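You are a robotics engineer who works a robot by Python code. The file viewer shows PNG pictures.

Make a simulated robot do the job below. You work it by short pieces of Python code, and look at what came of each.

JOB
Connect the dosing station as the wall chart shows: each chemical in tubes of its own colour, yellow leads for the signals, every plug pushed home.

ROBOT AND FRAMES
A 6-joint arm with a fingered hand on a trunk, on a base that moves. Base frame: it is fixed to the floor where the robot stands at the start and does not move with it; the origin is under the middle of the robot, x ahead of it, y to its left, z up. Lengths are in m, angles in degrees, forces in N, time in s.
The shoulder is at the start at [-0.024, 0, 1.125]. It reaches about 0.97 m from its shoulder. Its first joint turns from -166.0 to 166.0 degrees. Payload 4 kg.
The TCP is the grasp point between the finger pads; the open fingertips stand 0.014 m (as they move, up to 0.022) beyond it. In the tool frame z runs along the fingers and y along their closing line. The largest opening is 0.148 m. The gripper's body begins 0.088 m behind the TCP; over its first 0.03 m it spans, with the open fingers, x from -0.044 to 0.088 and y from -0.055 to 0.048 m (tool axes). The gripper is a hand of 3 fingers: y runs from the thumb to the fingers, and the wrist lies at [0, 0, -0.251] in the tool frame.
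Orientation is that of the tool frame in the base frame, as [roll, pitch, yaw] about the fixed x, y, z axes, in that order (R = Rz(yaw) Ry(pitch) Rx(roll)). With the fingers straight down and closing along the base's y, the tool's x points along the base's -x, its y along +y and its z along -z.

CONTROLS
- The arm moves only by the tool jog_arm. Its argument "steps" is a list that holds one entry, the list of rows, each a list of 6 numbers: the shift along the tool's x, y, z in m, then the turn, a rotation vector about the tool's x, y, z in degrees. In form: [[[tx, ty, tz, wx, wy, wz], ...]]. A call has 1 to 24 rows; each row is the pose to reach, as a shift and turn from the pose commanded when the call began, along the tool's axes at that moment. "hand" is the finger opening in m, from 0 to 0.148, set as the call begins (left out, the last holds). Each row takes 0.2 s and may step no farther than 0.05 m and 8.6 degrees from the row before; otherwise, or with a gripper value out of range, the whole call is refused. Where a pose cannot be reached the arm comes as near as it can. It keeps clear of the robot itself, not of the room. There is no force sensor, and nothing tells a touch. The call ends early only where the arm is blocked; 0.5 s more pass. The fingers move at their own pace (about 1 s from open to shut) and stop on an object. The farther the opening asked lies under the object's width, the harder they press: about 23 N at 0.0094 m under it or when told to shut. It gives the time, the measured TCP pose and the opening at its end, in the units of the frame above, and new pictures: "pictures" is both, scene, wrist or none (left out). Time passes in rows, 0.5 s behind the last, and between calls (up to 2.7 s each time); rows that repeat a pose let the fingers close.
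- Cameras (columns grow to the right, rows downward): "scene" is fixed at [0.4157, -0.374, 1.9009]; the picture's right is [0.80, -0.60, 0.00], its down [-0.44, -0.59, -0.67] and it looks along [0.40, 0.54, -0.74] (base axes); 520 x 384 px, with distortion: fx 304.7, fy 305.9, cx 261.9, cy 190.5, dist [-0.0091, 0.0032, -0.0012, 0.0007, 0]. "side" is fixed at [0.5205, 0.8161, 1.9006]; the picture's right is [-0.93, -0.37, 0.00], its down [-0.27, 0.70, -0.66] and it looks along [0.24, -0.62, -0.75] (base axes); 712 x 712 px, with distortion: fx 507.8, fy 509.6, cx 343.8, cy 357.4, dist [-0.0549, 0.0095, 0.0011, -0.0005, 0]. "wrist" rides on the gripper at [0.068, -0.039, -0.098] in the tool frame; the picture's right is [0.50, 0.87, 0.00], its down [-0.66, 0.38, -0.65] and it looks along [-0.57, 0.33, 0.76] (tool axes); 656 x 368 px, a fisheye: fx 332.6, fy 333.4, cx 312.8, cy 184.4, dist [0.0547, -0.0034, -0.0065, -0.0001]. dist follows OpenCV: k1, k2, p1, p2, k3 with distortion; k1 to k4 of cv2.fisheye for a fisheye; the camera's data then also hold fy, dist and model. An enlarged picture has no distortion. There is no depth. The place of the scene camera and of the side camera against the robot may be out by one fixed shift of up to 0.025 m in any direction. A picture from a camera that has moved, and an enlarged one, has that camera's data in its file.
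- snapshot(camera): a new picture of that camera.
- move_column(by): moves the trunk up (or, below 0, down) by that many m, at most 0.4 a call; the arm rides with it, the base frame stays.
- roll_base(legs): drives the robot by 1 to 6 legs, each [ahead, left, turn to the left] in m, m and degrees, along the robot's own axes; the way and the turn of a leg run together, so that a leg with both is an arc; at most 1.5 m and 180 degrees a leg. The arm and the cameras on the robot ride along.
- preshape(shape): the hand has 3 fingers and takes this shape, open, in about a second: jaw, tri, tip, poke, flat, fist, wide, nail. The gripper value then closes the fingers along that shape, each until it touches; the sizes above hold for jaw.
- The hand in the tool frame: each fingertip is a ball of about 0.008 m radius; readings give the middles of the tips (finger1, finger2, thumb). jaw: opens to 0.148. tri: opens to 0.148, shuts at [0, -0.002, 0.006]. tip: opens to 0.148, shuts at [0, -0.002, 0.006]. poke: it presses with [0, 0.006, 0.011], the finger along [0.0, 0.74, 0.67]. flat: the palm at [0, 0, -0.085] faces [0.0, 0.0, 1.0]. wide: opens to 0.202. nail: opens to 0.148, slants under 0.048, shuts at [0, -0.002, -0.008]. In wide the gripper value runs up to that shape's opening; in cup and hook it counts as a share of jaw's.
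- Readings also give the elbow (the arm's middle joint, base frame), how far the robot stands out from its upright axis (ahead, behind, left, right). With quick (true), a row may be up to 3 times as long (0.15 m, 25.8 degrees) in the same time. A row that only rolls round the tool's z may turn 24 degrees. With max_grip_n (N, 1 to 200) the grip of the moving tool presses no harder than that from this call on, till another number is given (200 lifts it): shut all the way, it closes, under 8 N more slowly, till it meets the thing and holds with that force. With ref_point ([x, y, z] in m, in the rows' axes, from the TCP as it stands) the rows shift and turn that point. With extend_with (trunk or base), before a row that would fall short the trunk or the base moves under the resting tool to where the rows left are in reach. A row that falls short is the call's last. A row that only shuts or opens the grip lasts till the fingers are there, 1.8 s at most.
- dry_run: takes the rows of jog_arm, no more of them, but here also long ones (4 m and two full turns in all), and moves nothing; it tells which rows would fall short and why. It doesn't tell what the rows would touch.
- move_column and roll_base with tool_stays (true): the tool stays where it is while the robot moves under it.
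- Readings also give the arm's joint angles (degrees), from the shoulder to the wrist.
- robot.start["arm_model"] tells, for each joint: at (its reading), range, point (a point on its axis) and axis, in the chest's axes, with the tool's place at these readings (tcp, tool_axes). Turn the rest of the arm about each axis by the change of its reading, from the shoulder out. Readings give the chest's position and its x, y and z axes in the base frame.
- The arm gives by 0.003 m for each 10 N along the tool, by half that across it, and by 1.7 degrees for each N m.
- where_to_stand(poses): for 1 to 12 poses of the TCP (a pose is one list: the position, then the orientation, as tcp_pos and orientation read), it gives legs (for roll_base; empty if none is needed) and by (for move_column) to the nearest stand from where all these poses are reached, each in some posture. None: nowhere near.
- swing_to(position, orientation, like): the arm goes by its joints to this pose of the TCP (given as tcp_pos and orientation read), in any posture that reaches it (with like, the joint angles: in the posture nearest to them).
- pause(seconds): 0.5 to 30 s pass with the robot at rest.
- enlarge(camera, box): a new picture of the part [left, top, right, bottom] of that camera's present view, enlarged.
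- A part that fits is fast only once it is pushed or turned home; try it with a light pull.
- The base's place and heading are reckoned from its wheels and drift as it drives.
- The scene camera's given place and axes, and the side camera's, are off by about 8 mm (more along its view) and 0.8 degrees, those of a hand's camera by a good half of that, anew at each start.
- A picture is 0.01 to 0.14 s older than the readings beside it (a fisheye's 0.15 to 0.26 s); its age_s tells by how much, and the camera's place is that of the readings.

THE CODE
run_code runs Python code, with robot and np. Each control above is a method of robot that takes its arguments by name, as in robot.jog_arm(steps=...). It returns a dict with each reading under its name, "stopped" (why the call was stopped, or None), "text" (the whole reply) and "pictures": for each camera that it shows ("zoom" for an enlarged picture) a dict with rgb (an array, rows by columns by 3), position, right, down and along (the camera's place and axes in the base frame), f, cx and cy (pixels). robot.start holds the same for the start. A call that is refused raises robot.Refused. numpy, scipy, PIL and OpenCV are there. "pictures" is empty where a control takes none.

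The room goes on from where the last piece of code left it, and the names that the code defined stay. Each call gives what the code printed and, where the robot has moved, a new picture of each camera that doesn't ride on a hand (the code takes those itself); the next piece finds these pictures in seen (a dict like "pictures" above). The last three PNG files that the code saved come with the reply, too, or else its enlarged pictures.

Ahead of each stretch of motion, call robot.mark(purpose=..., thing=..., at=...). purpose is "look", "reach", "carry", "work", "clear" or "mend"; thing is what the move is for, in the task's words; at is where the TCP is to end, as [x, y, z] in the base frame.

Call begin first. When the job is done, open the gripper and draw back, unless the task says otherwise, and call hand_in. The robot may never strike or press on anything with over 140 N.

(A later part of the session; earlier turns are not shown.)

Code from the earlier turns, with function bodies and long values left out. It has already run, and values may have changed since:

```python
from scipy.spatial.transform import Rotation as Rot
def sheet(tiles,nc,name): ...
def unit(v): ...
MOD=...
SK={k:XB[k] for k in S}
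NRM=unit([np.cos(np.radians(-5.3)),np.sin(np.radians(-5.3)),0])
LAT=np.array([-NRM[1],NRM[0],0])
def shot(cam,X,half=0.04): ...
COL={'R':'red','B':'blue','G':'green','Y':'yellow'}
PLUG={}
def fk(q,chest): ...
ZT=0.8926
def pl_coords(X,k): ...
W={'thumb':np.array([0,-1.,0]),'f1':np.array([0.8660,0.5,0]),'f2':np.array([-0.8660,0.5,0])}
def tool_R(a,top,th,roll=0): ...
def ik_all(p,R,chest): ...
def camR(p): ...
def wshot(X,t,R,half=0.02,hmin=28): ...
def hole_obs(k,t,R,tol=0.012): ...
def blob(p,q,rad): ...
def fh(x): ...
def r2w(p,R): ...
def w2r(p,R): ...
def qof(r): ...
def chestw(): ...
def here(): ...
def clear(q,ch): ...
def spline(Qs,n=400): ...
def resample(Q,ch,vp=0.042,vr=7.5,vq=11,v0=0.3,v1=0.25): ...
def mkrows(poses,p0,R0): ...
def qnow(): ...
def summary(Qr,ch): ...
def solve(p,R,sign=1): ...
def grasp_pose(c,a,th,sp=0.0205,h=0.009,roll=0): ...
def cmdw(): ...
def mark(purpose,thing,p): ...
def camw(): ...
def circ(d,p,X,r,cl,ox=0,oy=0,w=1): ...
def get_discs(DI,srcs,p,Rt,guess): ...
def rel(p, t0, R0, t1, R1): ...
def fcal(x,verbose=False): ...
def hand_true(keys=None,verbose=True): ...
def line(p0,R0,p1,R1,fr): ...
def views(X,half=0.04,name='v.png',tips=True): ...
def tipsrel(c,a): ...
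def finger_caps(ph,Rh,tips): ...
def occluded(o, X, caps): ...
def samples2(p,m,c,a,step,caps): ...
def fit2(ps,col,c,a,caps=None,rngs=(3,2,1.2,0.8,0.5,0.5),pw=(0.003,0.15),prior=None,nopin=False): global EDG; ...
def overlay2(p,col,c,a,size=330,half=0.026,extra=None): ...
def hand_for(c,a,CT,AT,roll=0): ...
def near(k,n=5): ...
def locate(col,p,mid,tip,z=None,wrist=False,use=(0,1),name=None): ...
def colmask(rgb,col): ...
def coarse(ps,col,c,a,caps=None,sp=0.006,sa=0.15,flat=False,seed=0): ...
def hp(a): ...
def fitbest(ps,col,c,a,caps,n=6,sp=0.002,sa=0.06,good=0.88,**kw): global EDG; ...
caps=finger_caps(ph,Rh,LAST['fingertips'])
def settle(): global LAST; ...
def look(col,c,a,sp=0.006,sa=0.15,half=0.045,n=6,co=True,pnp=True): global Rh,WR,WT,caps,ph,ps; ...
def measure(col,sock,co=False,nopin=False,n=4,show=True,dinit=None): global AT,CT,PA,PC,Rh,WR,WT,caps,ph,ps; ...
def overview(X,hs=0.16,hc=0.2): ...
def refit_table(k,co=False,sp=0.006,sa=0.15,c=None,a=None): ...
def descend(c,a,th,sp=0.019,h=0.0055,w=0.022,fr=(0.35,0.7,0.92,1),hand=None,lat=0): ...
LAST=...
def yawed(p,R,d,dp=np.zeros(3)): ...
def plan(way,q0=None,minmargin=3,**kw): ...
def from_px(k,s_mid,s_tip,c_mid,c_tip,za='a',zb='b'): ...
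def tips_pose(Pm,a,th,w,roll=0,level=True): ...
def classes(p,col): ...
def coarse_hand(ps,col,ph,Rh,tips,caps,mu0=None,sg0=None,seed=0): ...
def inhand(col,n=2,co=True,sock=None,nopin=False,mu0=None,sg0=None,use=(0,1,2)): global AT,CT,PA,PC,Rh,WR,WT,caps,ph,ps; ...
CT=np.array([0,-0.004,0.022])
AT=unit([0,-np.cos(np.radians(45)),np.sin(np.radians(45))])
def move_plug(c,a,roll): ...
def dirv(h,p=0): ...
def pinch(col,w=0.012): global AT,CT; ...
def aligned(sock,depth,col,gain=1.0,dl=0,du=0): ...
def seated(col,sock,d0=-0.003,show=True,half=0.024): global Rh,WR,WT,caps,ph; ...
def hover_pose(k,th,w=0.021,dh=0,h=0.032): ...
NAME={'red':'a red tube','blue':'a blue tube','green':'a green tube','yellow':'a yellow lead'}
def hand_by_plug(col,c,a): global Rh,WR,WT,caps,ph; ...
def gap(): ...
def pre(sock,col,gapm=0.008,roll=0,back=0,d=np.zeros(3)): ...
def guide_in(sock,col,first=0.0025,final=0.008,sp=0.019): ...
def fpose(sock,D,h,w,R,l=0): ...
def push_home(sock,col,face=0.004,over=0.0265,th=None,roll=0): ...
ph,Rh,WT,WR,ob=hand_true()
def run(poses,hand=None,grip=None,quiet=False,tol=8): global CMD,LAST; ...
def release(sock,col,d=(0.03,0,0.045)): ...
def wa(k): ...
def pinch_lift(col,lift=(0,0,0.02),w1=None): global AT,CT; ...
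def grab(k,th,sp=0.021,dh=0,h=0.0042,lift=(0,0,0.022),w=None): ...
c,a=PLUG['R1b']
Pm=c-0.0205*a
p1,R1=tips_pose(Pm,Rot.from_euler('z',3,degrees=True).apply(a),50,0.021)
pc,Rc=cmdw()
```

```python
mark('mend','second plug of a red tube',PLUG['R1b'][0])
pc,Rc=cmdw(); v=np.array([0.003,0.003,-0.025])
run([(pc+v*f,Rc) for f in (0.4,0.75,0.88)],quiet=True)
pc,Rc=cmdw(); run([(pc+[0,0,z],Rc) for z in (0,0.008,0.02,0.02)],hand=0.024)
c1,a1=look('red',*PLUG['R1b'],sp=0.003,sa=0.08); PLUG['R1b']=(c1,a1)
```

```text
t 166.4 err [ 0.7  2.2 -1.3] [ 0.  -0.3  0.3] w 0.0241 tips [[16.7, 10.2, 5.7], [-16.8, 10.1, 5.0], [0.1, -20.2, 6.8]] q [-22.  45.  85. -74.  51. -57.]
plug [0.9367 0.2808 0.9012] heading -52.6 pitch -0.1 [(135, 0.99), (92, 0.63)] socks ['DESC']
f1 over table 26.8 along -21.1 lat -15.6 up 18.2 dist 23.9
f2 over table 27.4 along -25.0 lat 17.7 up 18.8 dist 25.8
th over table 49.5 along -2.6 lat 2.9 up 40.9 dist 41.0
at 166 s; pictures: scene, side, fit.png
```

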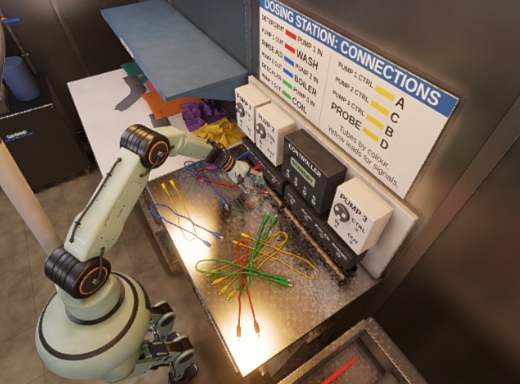

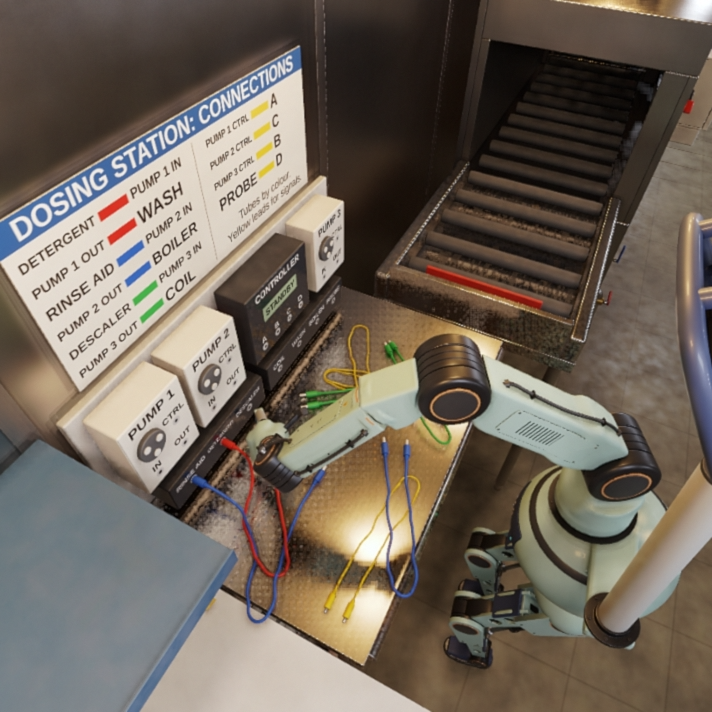

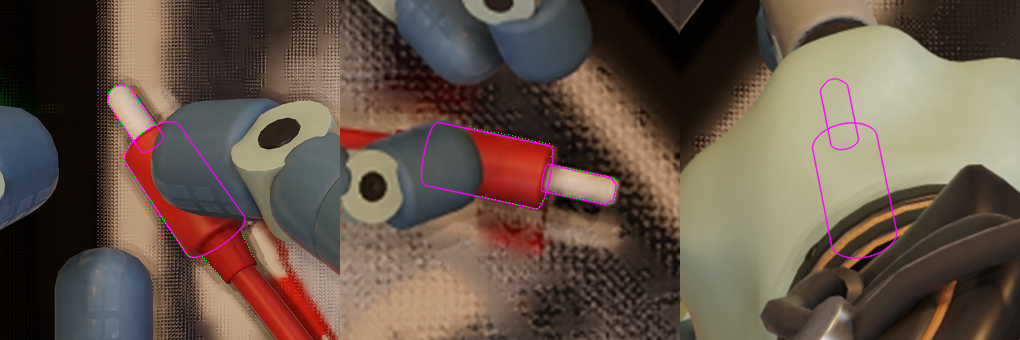

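```python
c,a=PLUG['R1b']; dz=c[2]-(ZT+0.0072); pc,Rc=cmdw()
Pm=c-0.0195*a; Pm[2]=ZT+dz+0.0035; p1,R1=tips_pose(Pm,a,50,0.0145)
run(line(pc,Rc,p1-(ph-pc),R1,(0.1,0.4,0.7,0.9,1)),hand=0.0145)
pc,Rc=cmdw(); run([(pc+[0,0,z],Rc) for z in (0.005,0.011)])
CT=np.array([0,-0.005,0.0205]); AT=unit([0,-np.cos(np.radians(51)),np.sin(np.radians(51))]); inhand('red'); print(PC)
```

```text
t 167.9 err [2.1 1.6 2.2] [-0.1 -0.4  0.2] w 0.0143 tips [[11.6, 2.6, 4.6], [-11.6, 2.0, 4.5], [-0.1, -10.8, 4.1]] q [-22.  49.  80. -71.  55. -56.]
t 168.9 err [1.6 1.8 1.1] [-0.3 -0.1  0.2] w 0.0143 tips [[13.9, 11.7, 7.4], [-14.3, 11.9, 7.0], [0.4, -15.0, 6.1]] q [-22.  48.  80. -70.  55. -57.]
t 168.9 w 0.0143 CT [ 0.8 -4.4 21.6] tilt 49.7 side 0.1 | fingers along -21.5 up -3.0 gap 28.2 thumb along -5.0 up 18.1 | [(107, 0.79), (90, 0.66)] socks 1
[0.9365 0.2795 0.9086]
at 170 s; pictures: scene, side, fit.png
```

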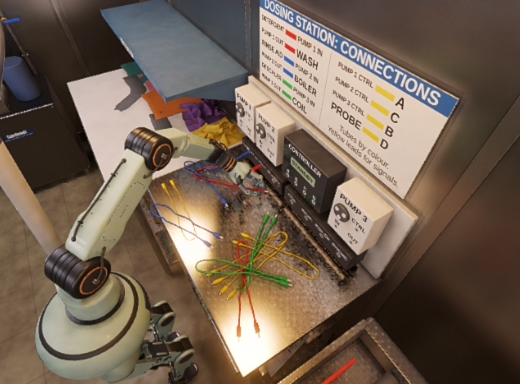

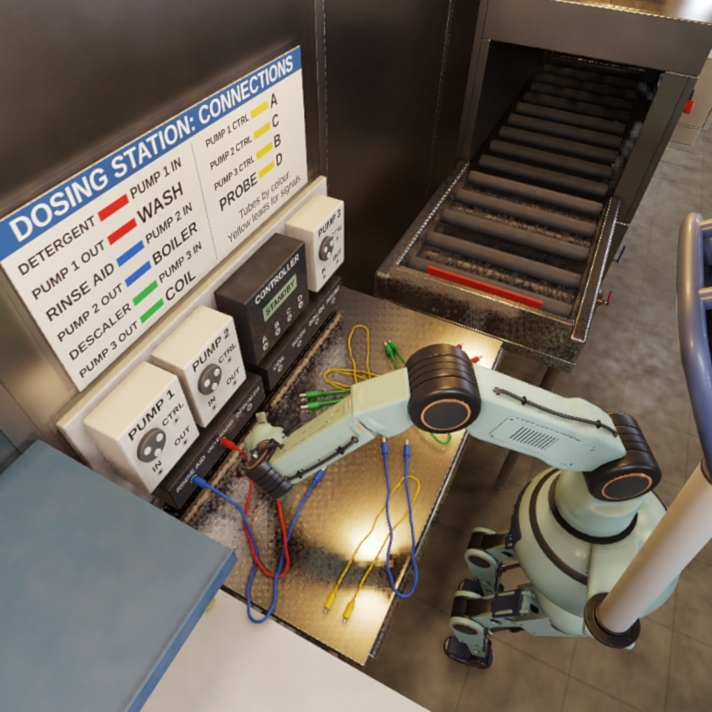

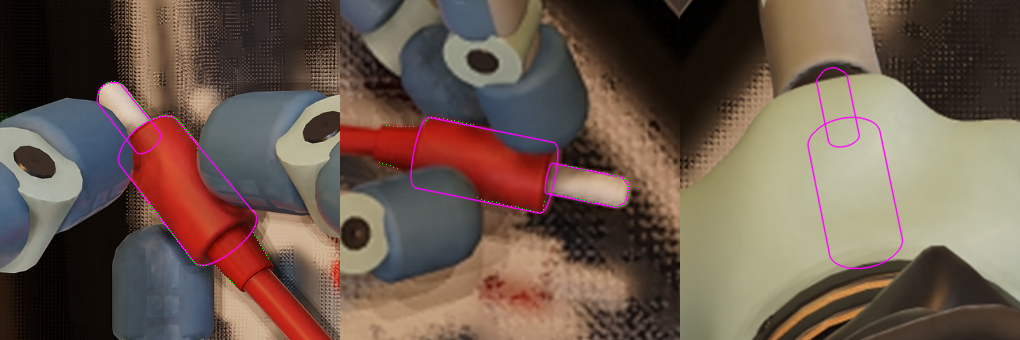

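```python
LAST=robot.pause(seconds=0.5); print(LAST['width'],LAST['fingertips'])
inhand('red'); print(PC); ps=views(PC-0.015*PA,half=0.04)
```

```text
0.015 [[0.0143, 0.0069, 0.0062], [-0.0141, 0.0066, 0.0061], [0.0004, -0.015, 0.0061]]
t 170.2 w 0.015 CT [ 0.8 -4.9 21.7] tilt 50.0 side 0.2 | fingers along -19.4 up 1.1 gap 28.4 thumb along -5.5 up 17.8 | [(102, 0.94), (84, 0.82)] socks 1
[0.9367 0.2793 0.909 ]
at 170 s; pictures: scene, side, fit.png, v.png
```

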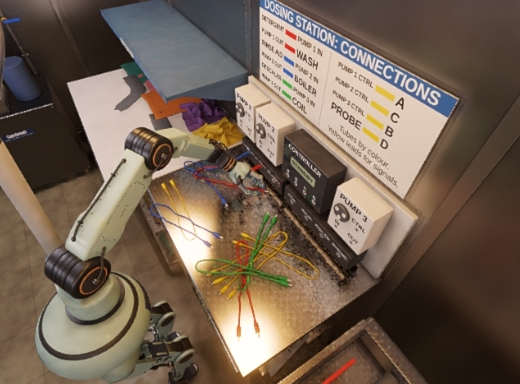

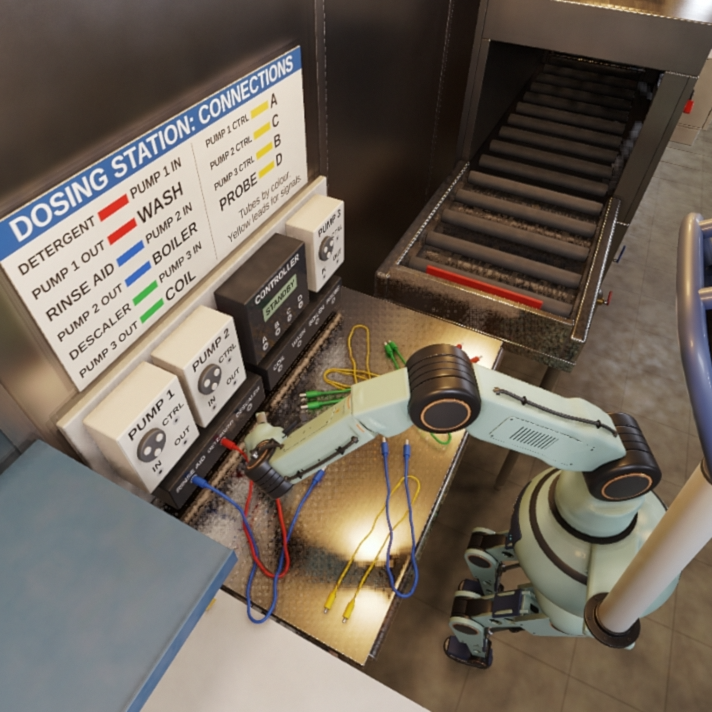

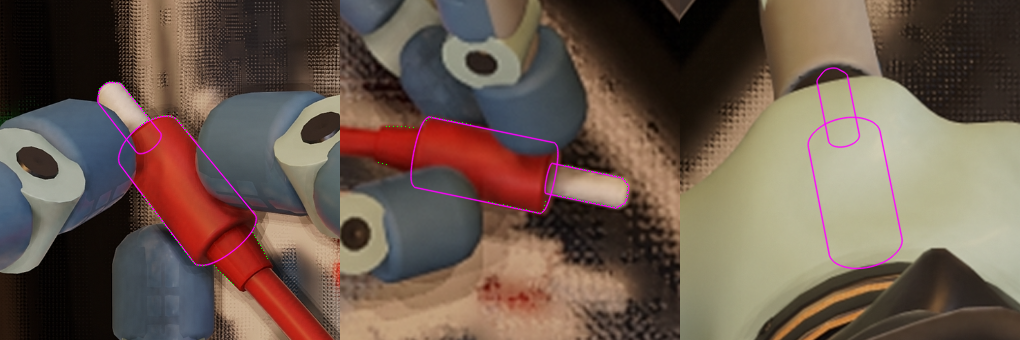

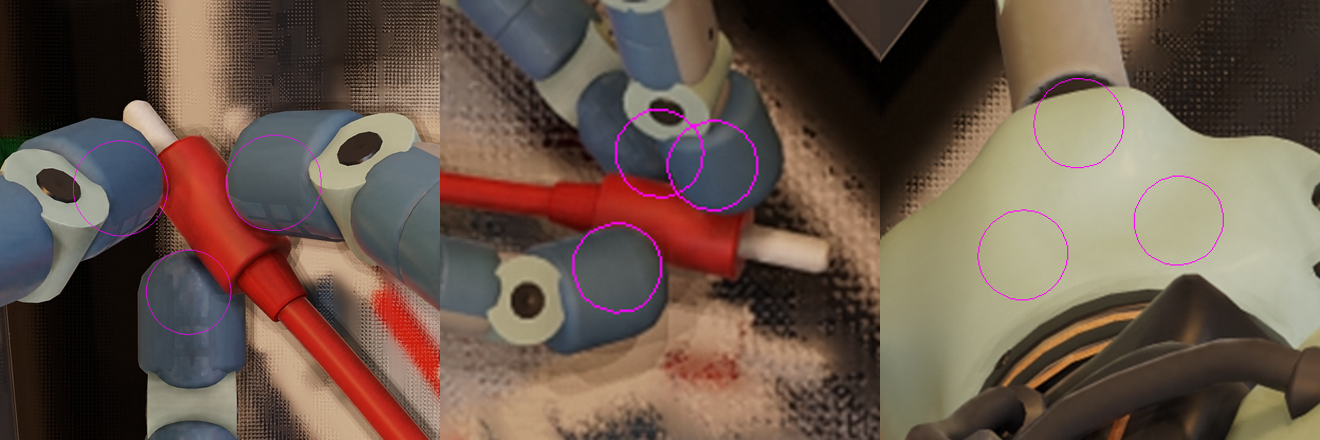

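```python
import inspect
names=['run','plan','line','inhand','move_plug','pre','aligned','guide_in','fpose','release','grab','pinch_lift','gap','seated','tool_R','tips_pose','hover_pose','hand_by_plug','hand_true','overview','solve','clear','margin','cmdw','here','mark','pl_coords','refit_table','from_px','look','views','tipsrel','dirv']
print(LAST['text'] if 'text' in LAST else LAST)
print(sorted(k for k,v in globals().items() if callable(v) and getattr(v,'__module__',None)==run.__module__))
ph,Rh,WT,WR,ob=hand_true()
overview(np.array([0.82,0.35,0.92]),0.3,0.35)
```

```text
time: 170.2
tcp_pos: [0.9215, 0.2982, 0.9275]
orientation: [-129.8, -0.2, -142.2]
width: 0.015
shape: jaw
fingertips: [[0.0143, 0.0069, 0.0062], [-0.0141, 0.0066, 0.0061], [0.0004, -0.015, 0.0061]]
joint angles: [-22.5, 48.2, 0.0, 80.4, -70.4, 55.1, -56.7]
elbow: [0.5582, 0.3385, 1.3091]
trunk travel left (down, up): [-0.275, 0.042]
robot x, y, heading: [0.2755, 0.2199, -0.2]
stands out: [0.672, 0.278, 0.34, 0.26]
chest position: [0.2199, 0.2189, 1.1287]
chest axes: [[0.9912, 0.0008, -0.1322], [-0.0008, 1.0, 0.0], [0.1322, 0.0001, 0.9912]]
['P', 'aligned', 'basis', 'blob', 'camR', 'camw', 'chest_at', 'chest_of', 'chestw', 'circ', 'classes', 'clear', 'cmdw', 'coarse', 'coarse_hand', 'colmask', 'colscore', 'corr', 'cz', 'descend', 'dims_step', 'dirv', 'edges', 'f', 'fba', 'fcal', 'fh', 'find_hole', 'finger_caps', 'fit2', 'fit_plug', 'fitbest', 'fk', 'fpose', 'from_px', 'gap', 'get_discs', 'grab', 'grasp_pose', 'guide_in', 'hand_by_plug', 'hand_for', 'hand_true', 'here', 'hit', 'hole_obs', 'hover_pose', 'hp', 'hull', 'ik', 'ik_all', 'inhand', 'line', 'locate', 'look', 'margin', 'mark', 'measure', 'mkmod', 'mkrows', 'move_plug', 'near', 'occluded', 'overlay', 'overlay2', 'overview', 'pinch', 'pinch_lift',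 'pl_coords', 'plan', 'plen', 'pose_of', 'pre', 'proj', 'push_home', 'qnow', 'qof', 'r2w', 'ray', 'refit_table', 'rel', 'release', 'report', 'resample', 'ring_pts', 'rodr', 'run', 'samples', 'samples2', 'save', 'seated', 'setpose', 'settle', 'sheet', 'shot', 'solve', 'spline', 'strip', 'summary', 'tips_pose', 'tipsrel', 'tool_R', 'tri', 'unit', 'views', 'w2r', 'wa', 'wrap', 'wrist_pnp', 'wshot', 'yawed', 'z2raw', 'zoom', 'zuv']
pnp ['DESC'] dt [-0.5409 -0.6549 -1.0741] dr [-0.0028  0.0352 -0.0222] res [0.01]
at 170 s; pictures: v.png
```

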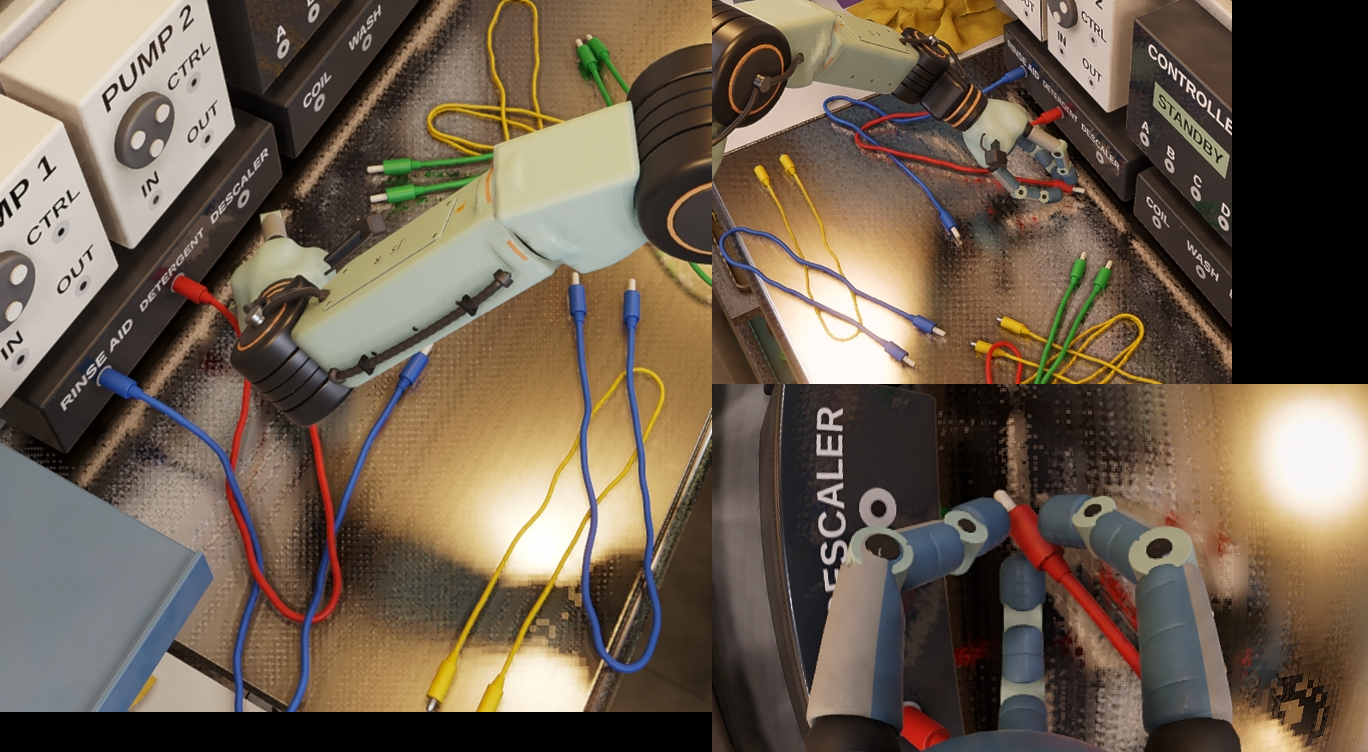

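```python
pc,Rc=cmdw(); print(pc, CT, AT)
v=np.array([-0.004,0.004,0.028]); mark('carry','second plug of the red tube, to PUMP 1 IN',pc+v)
run([(pc+v*f,Rc) for f in (0.03,0.15,0.4,0.75,1)],hand=0.007)
```

```text
[0.9244 0.2943 0.9191] [ 0.0008 -0.0049  0.0217] [ 0.0039 -0.6431  0.7658]
t 172.1 err [1.  1.5 0.1] [-0.3 -0.1  0.1] w 0.009 tips [[10.9, 3.1, 4.7], [-10.7, 2.4, 4.7], [0.1, -6.2, 2.9]] q [-23.  45.  81. -69.  56. -59.]
at 172 s; pictures: scene, side
```

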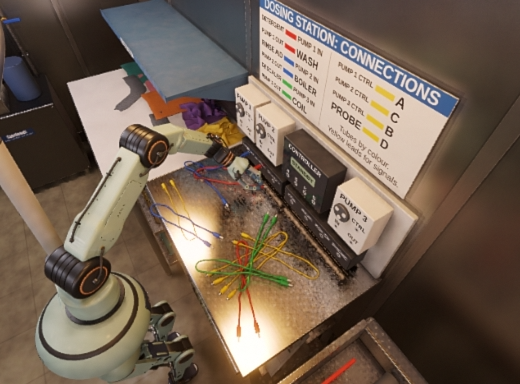

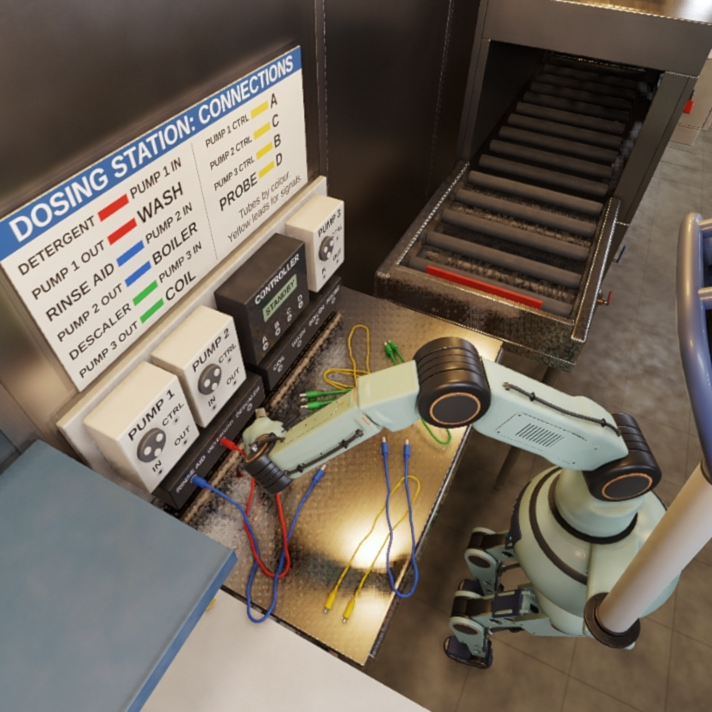

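```python
inhand('red'); print(PC,hp(PA)); overview(np.array([0.85,0.38,0.95]),0.25,0.3)
```

```text
t 172.1 w 0.009 CT [ 1.  -3.4 10.3] tilt 16.3 side -1.2 | fingers along -7.4 up 3.6 gap 21.6 thumb along 0.6 up 7.9 | [(19, 1.0), (25, 0.44)] socks 1
[0.9263 0.2904 0.9428] heading -51.1 pitch 34.0
at 173 s; pictures: fit.png, v.png
```

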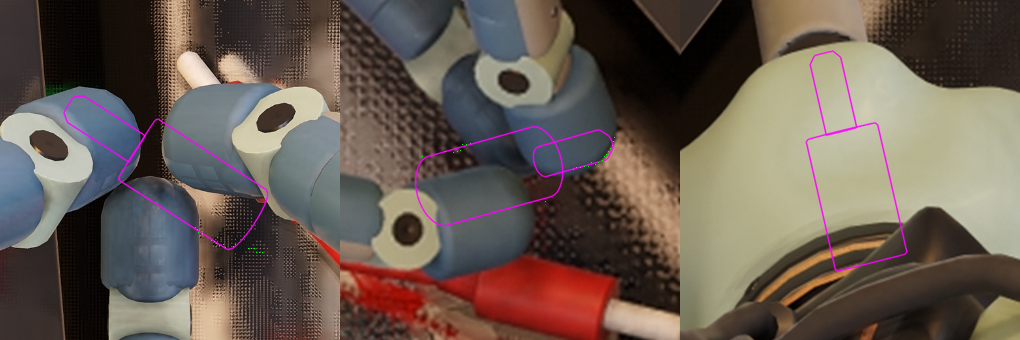

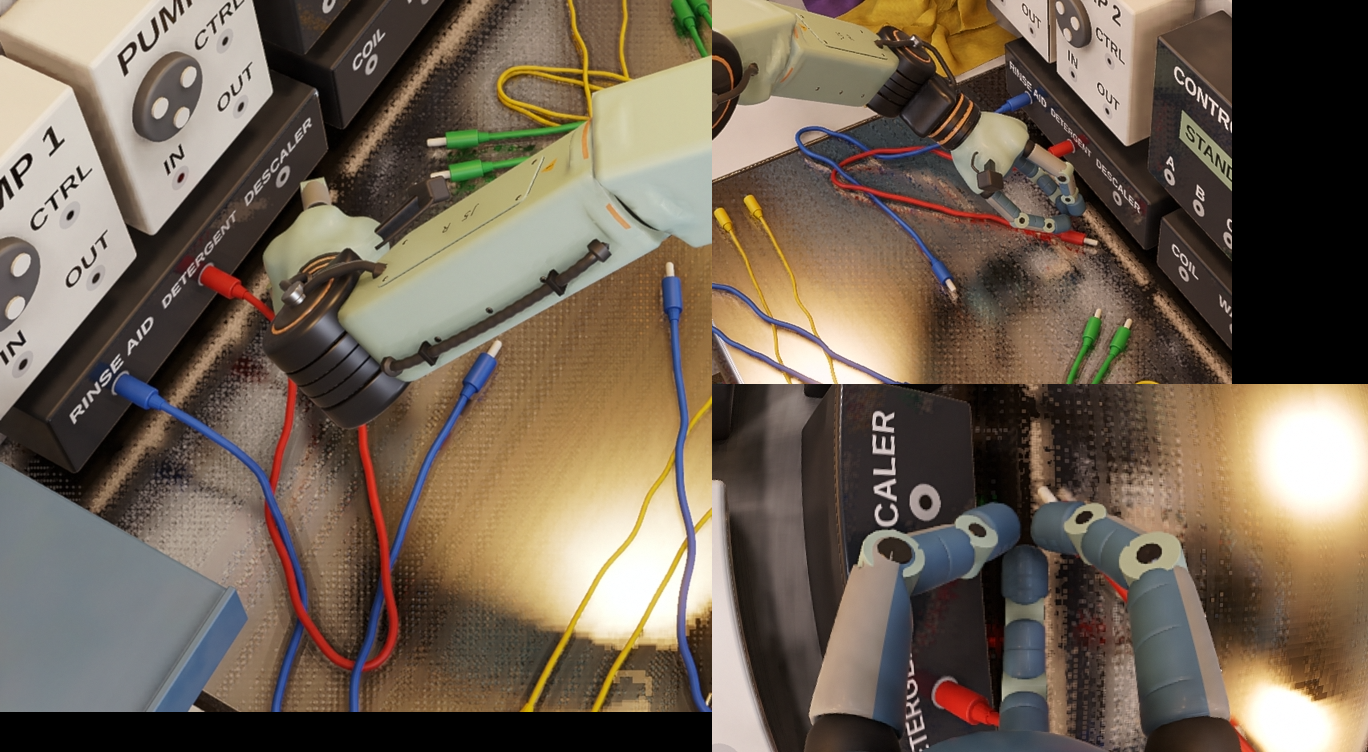

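```python
tl=refit_table('R1b',co=True,c=np.array([0.938,0.279,ZT+0.0072]),a=dirv(-52)); 
c,a=look('red',*PLUG['R1b']); PLUG['R1b']=(c,a)
def tp(Pm,a,th,w,top='f1',roll=0):
    R=tool_R(a,top,th,roll); return Pm-R@(-W[top]*(0.008+w/2)/2+np.array([0,0.0,0.0058])),R
for k in SK:
    o=[]
    for top in ('thumb','f1'):
        q=solve(*tp(SK[k]-0.03*NRM,NRM,50,0.012,top)); o.append(None if q is None else (np.degrees(q).round().astype(int).tolist(),round(clear(q,chestw())[0],3),clear(q,chestw())[1]))
    print(k,o)
for k,(c,a) in PLUG.items():
    o=[]
    for top in ('thumb','f1'):
        q=solve(*tp(c-0.02*a,unit(a*[1,1,0]),50,0.012,top)); o.append(None if q is None else np.degrees(q).round().astype(int).tolist())
    print(k,hp(a),o)
```

```text
R1b [0.9233 0.2651 0.9219] heading -59.5 pitch 4.6 [(9, 1.0), (119, 0.86)]
plug [0.9191 0.2604 0.9295] heading -50.7 pitch -6.6 [(73, 0.81), (123, 0.8)] socks ['DESC']
f1 over table 48.8 along -28.6 lat 15.0 up 8.6 dist 17.3
f2 over table 49.3 along -27.5 lat 36.6 up 9.3 dist 37.7
th over table 57.0 along -24.6 lat 25.6 up 17.4 dist 31.0
P1IN [([-33, 37, 72, -61, 36, -101], np.float64(-0.006), 'shelf7'), ([-33, 37, 72, -61, 36, 139], np.float64(-0.02), 'shelf8')]
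P1OUT [([-27, 31, 84, -67, 29, -97], np.float64(0.023), 'panel1'), ([-27, 31, 84, -67, 29, 143], np.float64(0.023), 'panel2')]
P1CTRL [([-28, 27, 78, -54, 34, -112], np.float64(0.023), 'panel1'), ([-28, 27, 78, -54, 34, 128], np.float64(0.023), 'panel2')]
P2IN [([-19, 25, 94, -73, 21, -94], np.float64(0.023), 'panel1'), ([-19, 25, 94, -73, 20, 146], np.float64(0.023), 'panel2')]
P2OUT [([-11, 21, 99, -78, 14, -93], np.float64(0.023), 'panel1'), ([-11, 21, 99, -78, 14, 147], np.float64(0.023), 'panel2')]
P2CTRL [([-11, 17, 94, -47, 18, -125], np.float64(0.023), 'panel1'), ([-11, 17, 94, -47, 18, 115], np.float64(0.023), 'panel2')]
RINSE [([-28, 42, 85, -89, 27, -71], np.float64(0.023), 'panel1'), ([-28, 42, 85, -89, 27, 169], np.float64(0.023), 'panel2')]
DET [([-19, 35, 97, -110, 21, -54], np.float64(0.023), 'panel1'), ([-19, 35, 97, -110, 21, -174], np.float64(0.023), 'panel2')]
DESC [([-8, 32, 104, -139, 17, -32], np.float64(0.023), 'panel1'), ([-8, 32, 104, -139, 17, -152], np.float64(0.023), 'panel2')]
A [([2, 19, 103, -80, 2, -98], np.float64(0.023), 'panel1'), ([2, 19, 103, -79, 2, 141], np.float64(0.023), 'panel2')]
B [([8, 19, 103, 85, 3, 94], np.float64(0.023), 'panel1'), ([8, 19, 103, 84, 3, -26], np.float64(0.023), 'panel2')]
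C [([14, 20, 102, 84, 8, 92], np.float64(0.023), 'panel1'), ([14, 20, 102, 83, 8, -28], np.float64(0.023), 'panel2')]
D [([20, 21, 100, 80, 13, 92], np.float64(0.023), 'panel1'), ([20, 21, 100, 80, 13, -28], np.float64(0.023), 'panel2')]
COIL [([7, 30, 107, 172, 15, 7], np.float64(0.023), 'panel1'), ([7, 30, 107, 172, 15, -113], np.float64(0.023), 'panel2')]
WASH [([17, 32, 105, 140, 17, 32], np.float64(0.023), 'panel1'), ([17, 32, 105, 140, 17, -88], np.float64(0.023), 'panel2')]
BOILER [([27, 35, 99, 115, 21, 52], np.float64(0.023), 'panel1'), ([27, 35, 99, 115, 21, -68], np.float64(0.023), 'panel2')]
PROBE [([36, 40, 89, 95, 26, 67], np.float64(0.023), 'panel1'), ([36, 40, 89, 95, 26, -53], np.float64(0.023), 'panel2')]
P3IN [([32, 27, 91, 72, 24, 94], np.float64(0.023), 'panel1'), ([32, 27, 91, 72, 24, -26], np.float64(0.023), 'panel2')]
P3OUT [([39, 33, 82, 67, 31, 97], np.float64(0.023), 'panel1'), ([39, 33, 82, 67, 31, -23], np.float64(0.023), 'panel2')]
P3CTRL [([39, 29, 76, 55, 36, 111], np.float64(0.023), 'panel1'), ([39, 29, 76, 55, 36, -9], np.float64(0.023), 'panel2')]
R1a heading -33.0 pitch -5.1 [[-25, 47, 85, -82, 44, -57], [-25, 47, 85, -82, 44, -177]]
R1b heading -50.7 pitch -6.6 [[-21, 42, 88, -73, 52, -55], [-21, 42, 88, -73, 52, -175]]
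B1a heading -142.2 pitch -5.4 [[-18, 64, 46, -18, 110, -18], [-18, 64, 46, -18, 110, -138]]
B1b heading -141.4 pitch -11.6 [[-22, 60, 57, -15, 105, -13], [-22, 60, 57, -15, 105, -133]]
B2a heading -78.5 pitch 0.1 [[-28, 32, 122, -63, 60, -20], [-28, 32, 122, -63, 60, -140]]
B2b heading -77.4 pitch -2.3 [[-30, 29, 131, -65, 58, -14], [-30, 29, 131, -65, 58, -134]]
Y1a heading 87.0 pitch -2.6 [[-21, 32, 122, 95, 43, 25], [-21, 32, 122, 95, 43, -95]]
Y1b heading 86.3 pitch 0.7 [[-23, 30, 129, 103, 42, 18], [-23, 30, 129, 103, 42, -102]]
G1a heading 29.5 pitch -0.1 [[21, 37, 107, 103, 39, 38], [21, 37, 107, 103, 39, -82]]
G1b heading 35.6 pitch 0.1 [[20, 37, 109, 99, 42, 37], [20, 37, 109, 99, 42, -83]]
G2a heading -50.5 pitch -6.7 [[19, 30, 126, -139, 34, -12], [19, 30, 126, -139, 34, -132]]
G2b heading -43.7 pitch -6.1 [[25, 30, 128, -158, 34, -4], [25, 30, 128, -158, 34, -124]]
R2a heading -111.1 pitch -0.4 [[23, 34, 117, -72, 50, -30], [23, 34, 117, -72, 50, -150]]
R2b heading -125.2 pitch 0.2 [[23, 33, 118, -61, 55, -27], [23, 33, 118, -61, 55, -147]]
Y2a heading 114.0 pitch -2.7 [[23, 53, 72, 34, 91, 29], [23, 53, 72, 34, 91, -91]]
Y2b heading 119.0 pitch -4.5 [[24, 50, 79, 30, 89, 23], [24, 50, 79, 30, 89, -97]]
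Y3a heading -165.7 pitch 1.6 [[18, 43, 93, -23, 81, -21], [18, 43, 93, -23, 81, -141]]
Y3b heading -167.7 pitch -0.1 [[16, 42, 97, -20, 81, -18], [16, 42, 97, -20, 81, -138]]
Y4a heading 175.3 pitch -1.5 [[18, 43, 95, -9, 85, -10], [18, 43, 95, -9, 85, -130]]
Y4b heading 173.4 pitch 0.1 [[15, 42, 97, -5, 84, -6], [15, 42, 97, -5, 84, -126]]
at 173 s; pictures: fit.png
```

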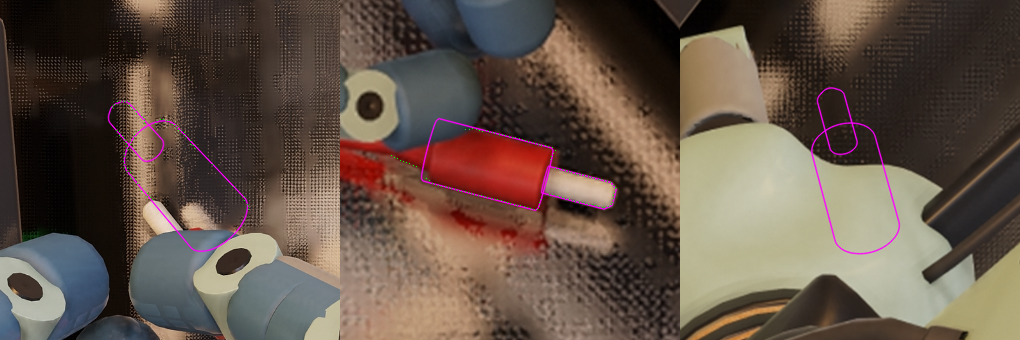

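```python
RG=Rot.from_euler('z',120,degrees=True).as_matrix(); ORD=[1,2,0]   # grip frame: right=f2, left=thumb, top=f1
SIGN=-1
def solve(p,R,sign=None):
    so=[q for q in ik_all(p,R,chestw()) if q[4]*(sign or SIGN)>0]; return so[0] if so else None
def tipsG(): return np.array(LAST['fingertips'])[ORD]@RG
def gap(): T=tipsG(); return np.linalg.norm(T[0]-T[1])*1000
def tips_pose(Pm,a,th,w,roll=0,level=True):
    R=tool_R(unit(a*[1,1,0]) if level else a,'thumb',th,roll); return Pm-R@np.array([0,(0.008+w/2)/2,0.0058]),R@RG.T
def move_plug(c,a,roll):
    p,R=hand_for(c,a,CT,AT,roll); pc,Rc=cmdw(); return p-(ph-pc),R@RG.T
def camcaps(): return [(ph+Rh@np.array([0.03,-0.017,-0.13]),ph+Rh@np.array([0.08,-0.046,-0.115]),0.009),(ph+Rh@np.array([0.078,-0.045,-0.115]),ph+Rh@np.array([0.082,-0.047,-0.12]),0.019)]
def inhand(col,co=True,sock=None,nopin=False,mu0=None,sg0=None,use=(0,1,2)):
    global ph,Rh,WT,WR,CT,AT,ps,caps,PC,PA
    ph,Rh,WT,WR,ob=hand_true(verbose=False); Rg=Rh@RG; TG=tipsG(); c=ph+Rg@CT; a=Rg@AT; m=MOD['sig' if col=='yellow' else 'tube']
    ps=[wshot(c-0.008*a,WT,WR,half=0.042),shot('scene',c-0.005*a,0.04),shot('side',c-0.005*a,0.04)]; caps=finger_caps(ph,Rh,LAST['fingertips'])+camcaps()
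    pu=[ps[i] for i in use]
    if co: c,a=coarse_hand(pu,col,ph,Rg,TG,caps,mu0,[0.004,0.003,0.001,9,9] if sg0 is None else sg0)
    Pm=(TG[0]+TG[1])/2; e=unit(TG[0]-TG[1])
    def pri(c_,a_):
        ct=Rg.T@(c_-ph); at=Rg.T@a_; x=ct+at*((Pm-ct)@at); return [(x-Pm)@e/0.001*0.3,at@e/0.2*0.3]
    c,a,info=fit2(pu,col,c,a,caps,rngs=(1.5,1.2,0.8,0.6,0.5,0.5) if co else (2.5,1.8,1.2,0.8,0.6,0.5),nopin=nopin,prior=pri); CT=Rg.T@(c-ph); AT=Rg.T@a; PC,PA=c,a
    l=-unit(np.array([1.,0,0])-AT*AT[0]); u=np.cross(AT,l); pc,Rc=cmdw()
    print('t',LAST['time'],'w',LAST['width'],'gap %.1f'%gap(),'tilt %.1f side %.1f'%(np.degrees(np.arctan2(AT[2],-AT[1])),np.degrees(np.arcsin(AT[0]))),'| (along,left,up) R,L,top',[(np.array([(f-CT)@AT,(f-CT)@l,(f-CT)@u])*1000).round(1).tolist() for f in TG],info,'socks',len(ob),PC.round(4),hp(PA))
    if sock: print('  tip (depth,left,up)',(pl_coords(c+a*m['pl'],sock)*1000).round(2),'face',(pl_coords(c,sock)*1000).round(2),'yaw %.1f pitch %.1f'%(np.degrees(np.arcsin(a@LAT)),np.degrees(np.arcsin(a[2]))),'hand-cmd',(np.array([(ph-pc)@NRM,(ph-pc)@LAT,(ph-pc)[2]])*1000).round(1))
    sheet([overlay2(p,col,c,a,size=340,half=0.034,extra=[SK[sock]] if sock else None) for p in ps],3,'fit.png')
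# plug on the table from the scene view
c,a=PLUG['R1b']; S0=shot('scene',c,0.04); o=S0['position']
def ontab(X,z=ZT+0.0072): return o+(X-o)*(z-o[2])/(X[2]-o[2])
c2=ontab(c); a2=unit(c2-ontab(c-0.025*a)); print(c2,hp(a2)); PLUG['R1b']=(c2,a2)
qe=solve(*hover_pose('R1b',50,w=0.026,h=0.035)); q0=qof(LAST); print(np.degrees(q0).round(),np.degrees(qe).round())
def via(q5,q6,q7,wr):
    # joints with the wrist centre at wr
    q=ik_all(wr+0.2507*np.array([0,0,-1.]),np.diag([-1.,1,-1]),chestw())[0].copy(); q[3:]=np.radians([q5,q6,q7]); return q
pc,Rc=cmdw(); w0=pc-0.2507*Rc[:,2]; print(w0)
pe,Re=hover_pose('R1b',50,w=0.026,h=0.035); we=pe-0.2507*Re[:,2]
way=[via(-55,45,-52,w0+[-0.025,0,0.045]),via(-10,22,-38,w0+[-0.07,-0.03,0.11]),via(15,0,-25,w0+[-0.095,-0.04,0.12]),via(40,-20,-15,w0+[-0.095,-0.03,0.10]),via(88,-42,0,we+[-0.035,0,0.05]),qe]
P_=plan(way,vr=8.2,vq=12)
print(np.array([p for p,R in P_])[::3].round(3))
```

```text
[0.9348 0.2804 0.8998] heading -56.1 pitch 0.0
[-23.  45.  81. -69.  56. -59.] [-23.  48.  77. 114. -59.   0.]
[0.8038 0.4509 1.1082]
rows 35 min clear -0.007 panel0 at 27 margin 44 min|q6| 2 end q [-23.  48.  77. 114. -59.   0.]
[[0.915 0.308 0.946]
 [0.885 0.358 0.945]
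 [0.861 0.409 0.955]
 [0.85  0.453 0.979]
 [0.856 0.484 1.015]
 [0.876 0.497 1.051]
 [0.907 0.49  1.077]
 [0.942 0.465 1.085]
 [0.971 0.428 1.075]
 [0.982 0.382 1.044]
 [0.966 0.333 0.994]
 [0.93  0.3   0.946]]
at 173 s; pictures: 832_zoom.png
```

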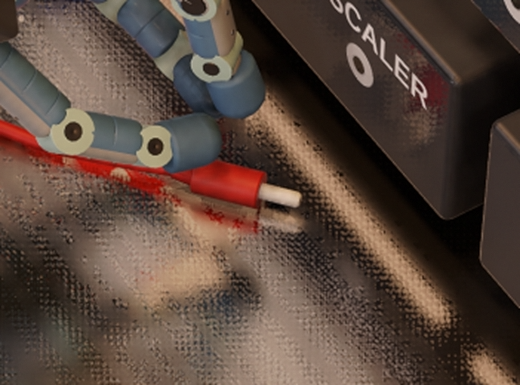

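```python
from scipy.optimize import least_squares
def viat(q5,q6,q7,p):
    ch=chestw(); w=np.radians([q5,q6,q7]); r=least_squares(lambda x:fk(np.r_[x,w],ch)[0]-p,np.radians([-15,30,100])); return np.r_[r.x,w]
way=[viat(-52,44,-52,np.array([0.885,0.305,0.975])),viat(-10,22,-38,np.array([0.845,0.305,1.0])),viat(15,0,-25,np.array([0.835,0.30,1.01])),viat(42,-21,-15,np.array([0.845,0.30,1.005])),viat(90,-44,-4,np.array([0.885,0.295,0.975])),qe]
print(np.degrees(way).round())
P_=plan(way,vr=8.2,vq=12)
print(np.array([p for p,R in P_])[::3].round(3))
```

```text
[[-20.  33.  91. -52.  44. -52.]
 [-10.  20. 105. -10.  22. -38.]
 [ -8.  15. 118.  15.   0. -25.]
 [-13.  18. 122.  42. -21. -15.]
 [-22.  33. 104.  90. -44.  -4.]
 [-23.  48.  77. 114. -59.   0.]]
rows 33 min clear -0.004 panel8 at 32 margin 28 min|q6| 2 end q [-23.  48.  77. 114. -59.   0.]
[[0.914 0.298 0.95 ]
 [0.882 0.301 0.959]
 [0.857 0.309 0.968]
 [0.844 0.316 0.981]
 [0.84  0.318 0.996]
 [0.841 0.315 1.006]
 [0.851 0.312 1.01 ]
 [0.876 0.306 1.01 ]
 [0.898 0.296 1.002]
 [0.913 0.289 0.983]
 [0.922 0.293 0.952]]
at 173 s; pictures: none, as the robot has not moved
```

```python
pe,Re=hover_pose('R1b',50,w=0.026,h=0.035,dh=10); qe=solve(pe,Re)
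way=[viat(-52,44,-52,np.array([0.885,0.305,0.98])),viat(-10,22,-38,np.array([0.845,0.305,1.005])),viat(15,0,-25,np.array([0.835,0.30,1.01])),viat(42,-20,-15,np.array([0.84,0.30,1.005])),viat(88,-40,-6,np.array([0.878,0.295,0.972])),qe]
P_=plan(way,vr=8.0,vq=12)
mark('mend','second plug of the red tube (dropped), regrip with the thumb at its side',pe)
run(P_,hand=0.026)
```

```text
rows 33 min clear 0.013 panel8 at 32 margin 27 min|q6| 1 end q [-22.  44.  86. 106. -50.   2.]
t 176.7 err [ 0.8 -0.2 -0.1] [-0.2 -0.1  0.1] w 0.0258 tips [[17.7, 9.9, 6.3], [-18.2, 10.7, 6.0], [0.4, -21.0, 6.1]] q [ -9.  16. 117.  11.   0. -22.]
t 180.2 err [0.9 2.2 0.9] [-0.1 -0.3  0.1] w 0.0258 tips [[17.7, 9.9, 6.3], [-18.2, 10.7, 6.0], [0.4, -21.0, 6.1]] q [-22.  44.  86. 105. -50.   3.]
at 180 s; pictures: scene, side
```

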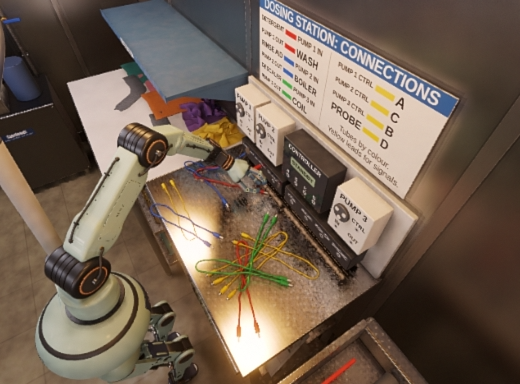

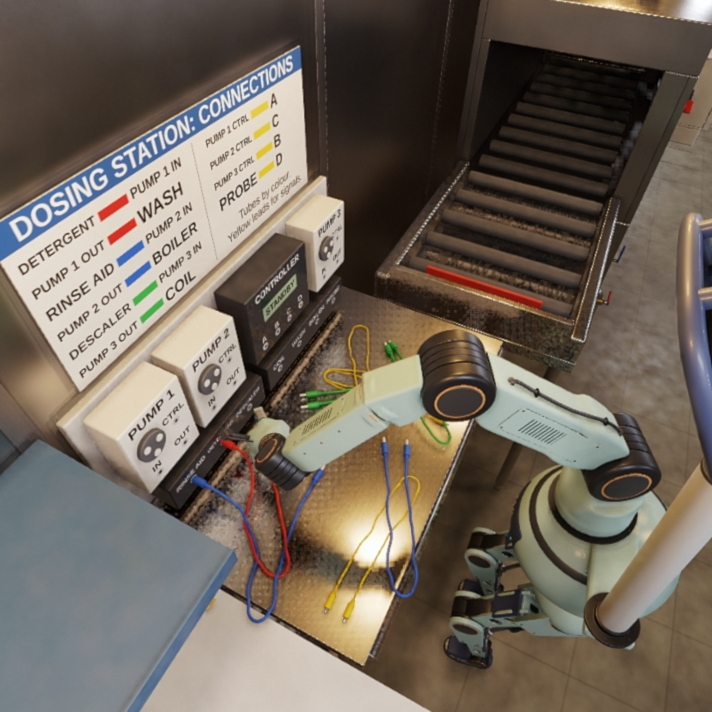

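```python
c,a=look('red',*PLUG['R1b'],co=False); print('true-cmd',((ph-cmdw()[0])*1000).round(1)); overview(c,0.2,0.2)
```

```text
plug [0.9356 0.2793 0.8997] heading -55.7 pitch 0.3 [(112, 0.86), (99, 0.57)] socks ['DESC', 'B', 'D', 'COIL', 'WASH']
f1 over table 60.9 along -4.7 lat 5.2 up 53.8 dist 54.1
f2 over table 37.4 along -20.8 lat -16.8 up 30.4 dist 34.8
th over table 37.5 along -27.4 lat 19.3 up 30.5 dist 36.1
true-cmd [0.2 1.7 2.5]
at 180 s; pictures: fit.png, v.png
```

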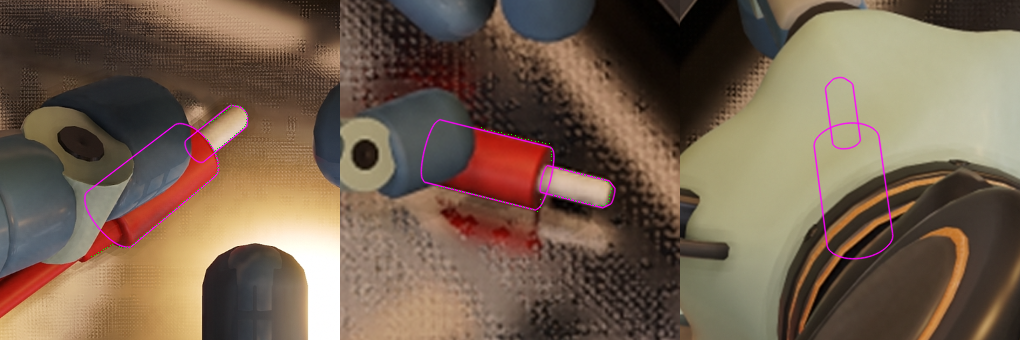

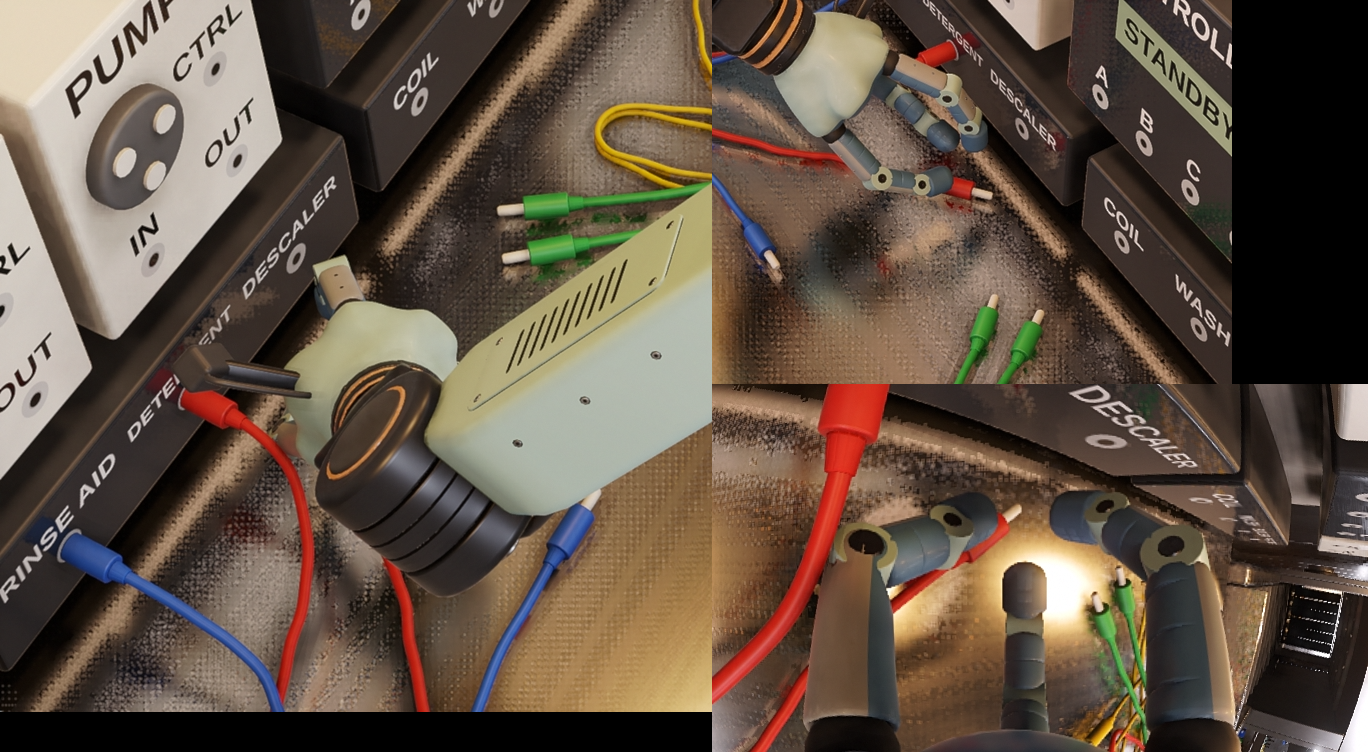

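```python
PLUG['R1b']=(c,a); pc,Rc=cmdw()
Pm=c-0.017*a; Pm[2]=ZT+0.0058
p1,R1=tips_pose(Pm,Rot.from_euler('z',8,degrees=True).apply(a),50,0.02)
run(line(pc,Rc,p1-(ph-pc),R1,(0.35,0.7,0.92,1)),hand=0.0225)
run([cmdw()]*3,hand=0.011,grip=12)
CT=np.array([0,-0.004,0.019]); AT=unit([0,-np.cos(np.radians(50)),np.sin(np.radians(50))])
```

```text
t 181.5 err [1.1 2.9 3.9] [ 0.  -0.6  0.3] w 0.0222 tips [[16.0, 9.9, 5.8], [-15.5, 8.7, 4.3], [0.4, -16.5, 4.7]] q [-22.  47.  84. 104. -50.   6.]
t 182.6 err [1.  0.6 4.3] [-0.  -0.6  0.4] w 0.0168 tips [[7.0, 4.5, 2.2], [-11.1, 9.4, 5.3], [-0.2, -12.6, 5.0]] q [-22.  47.  84. 104. -50.   6.]
at 183 s; pictures: scene, side
```

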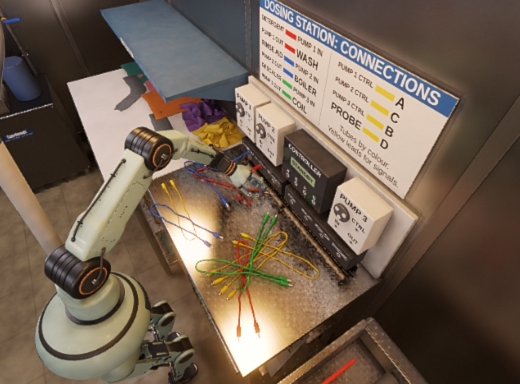

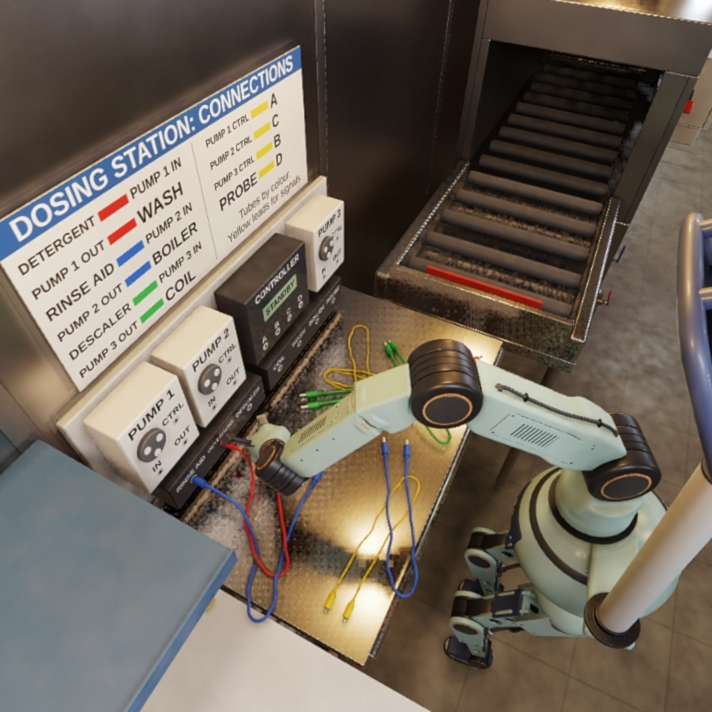

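```python
inhand('red')
```

```text
t 182.6 w 0.0168 gap 24.6 tilt 51.5 side 2.0 | (along,left,up) R,L,top [[-14.7, -12.9, 2.4], [-16.7, 11.6, 1.4], [-9.3, 0.6, 14.7]] [(76, 0.92), (78, 0.81)] socks 2 [0.938  0.2792 0.9001] heading -49.3 pitch -1.1
at 183 s; pictures: fit.png
```

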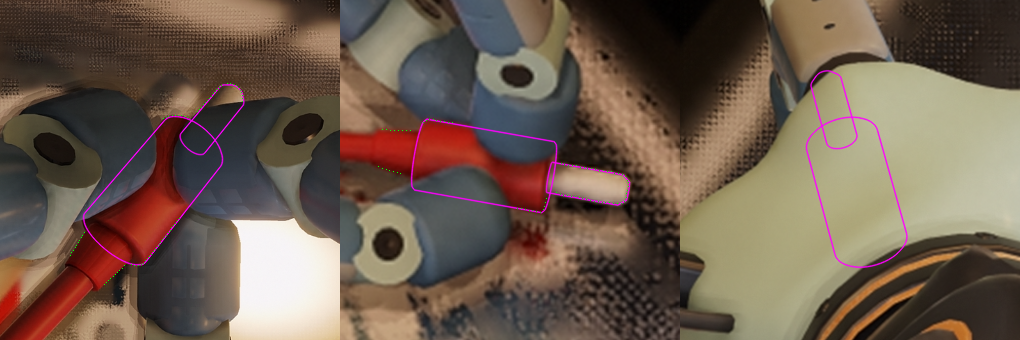

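```python
pc,Rc=cmdw(); v=np.array([-0.006,0.004,0.032]); mark('carry','second plug of the red tube, to PUMP 1 IN',pc+v)
run([(pc+v*f,Rc) for f in (0.2,0.5,0.8,1)])
```

```text
t 184.0 err [1.2 1.4 0.5] [-0.1 -0.5 -0.1] w 0.0179 tips [[6.2, 4.4, 0.7], [-12.2, 8.0, 6.0], [-0.2, -14.7, 4.8]] q [-22.  44.  86. 106. -52.   3.]
at 184 s; pictures: scene, side
```

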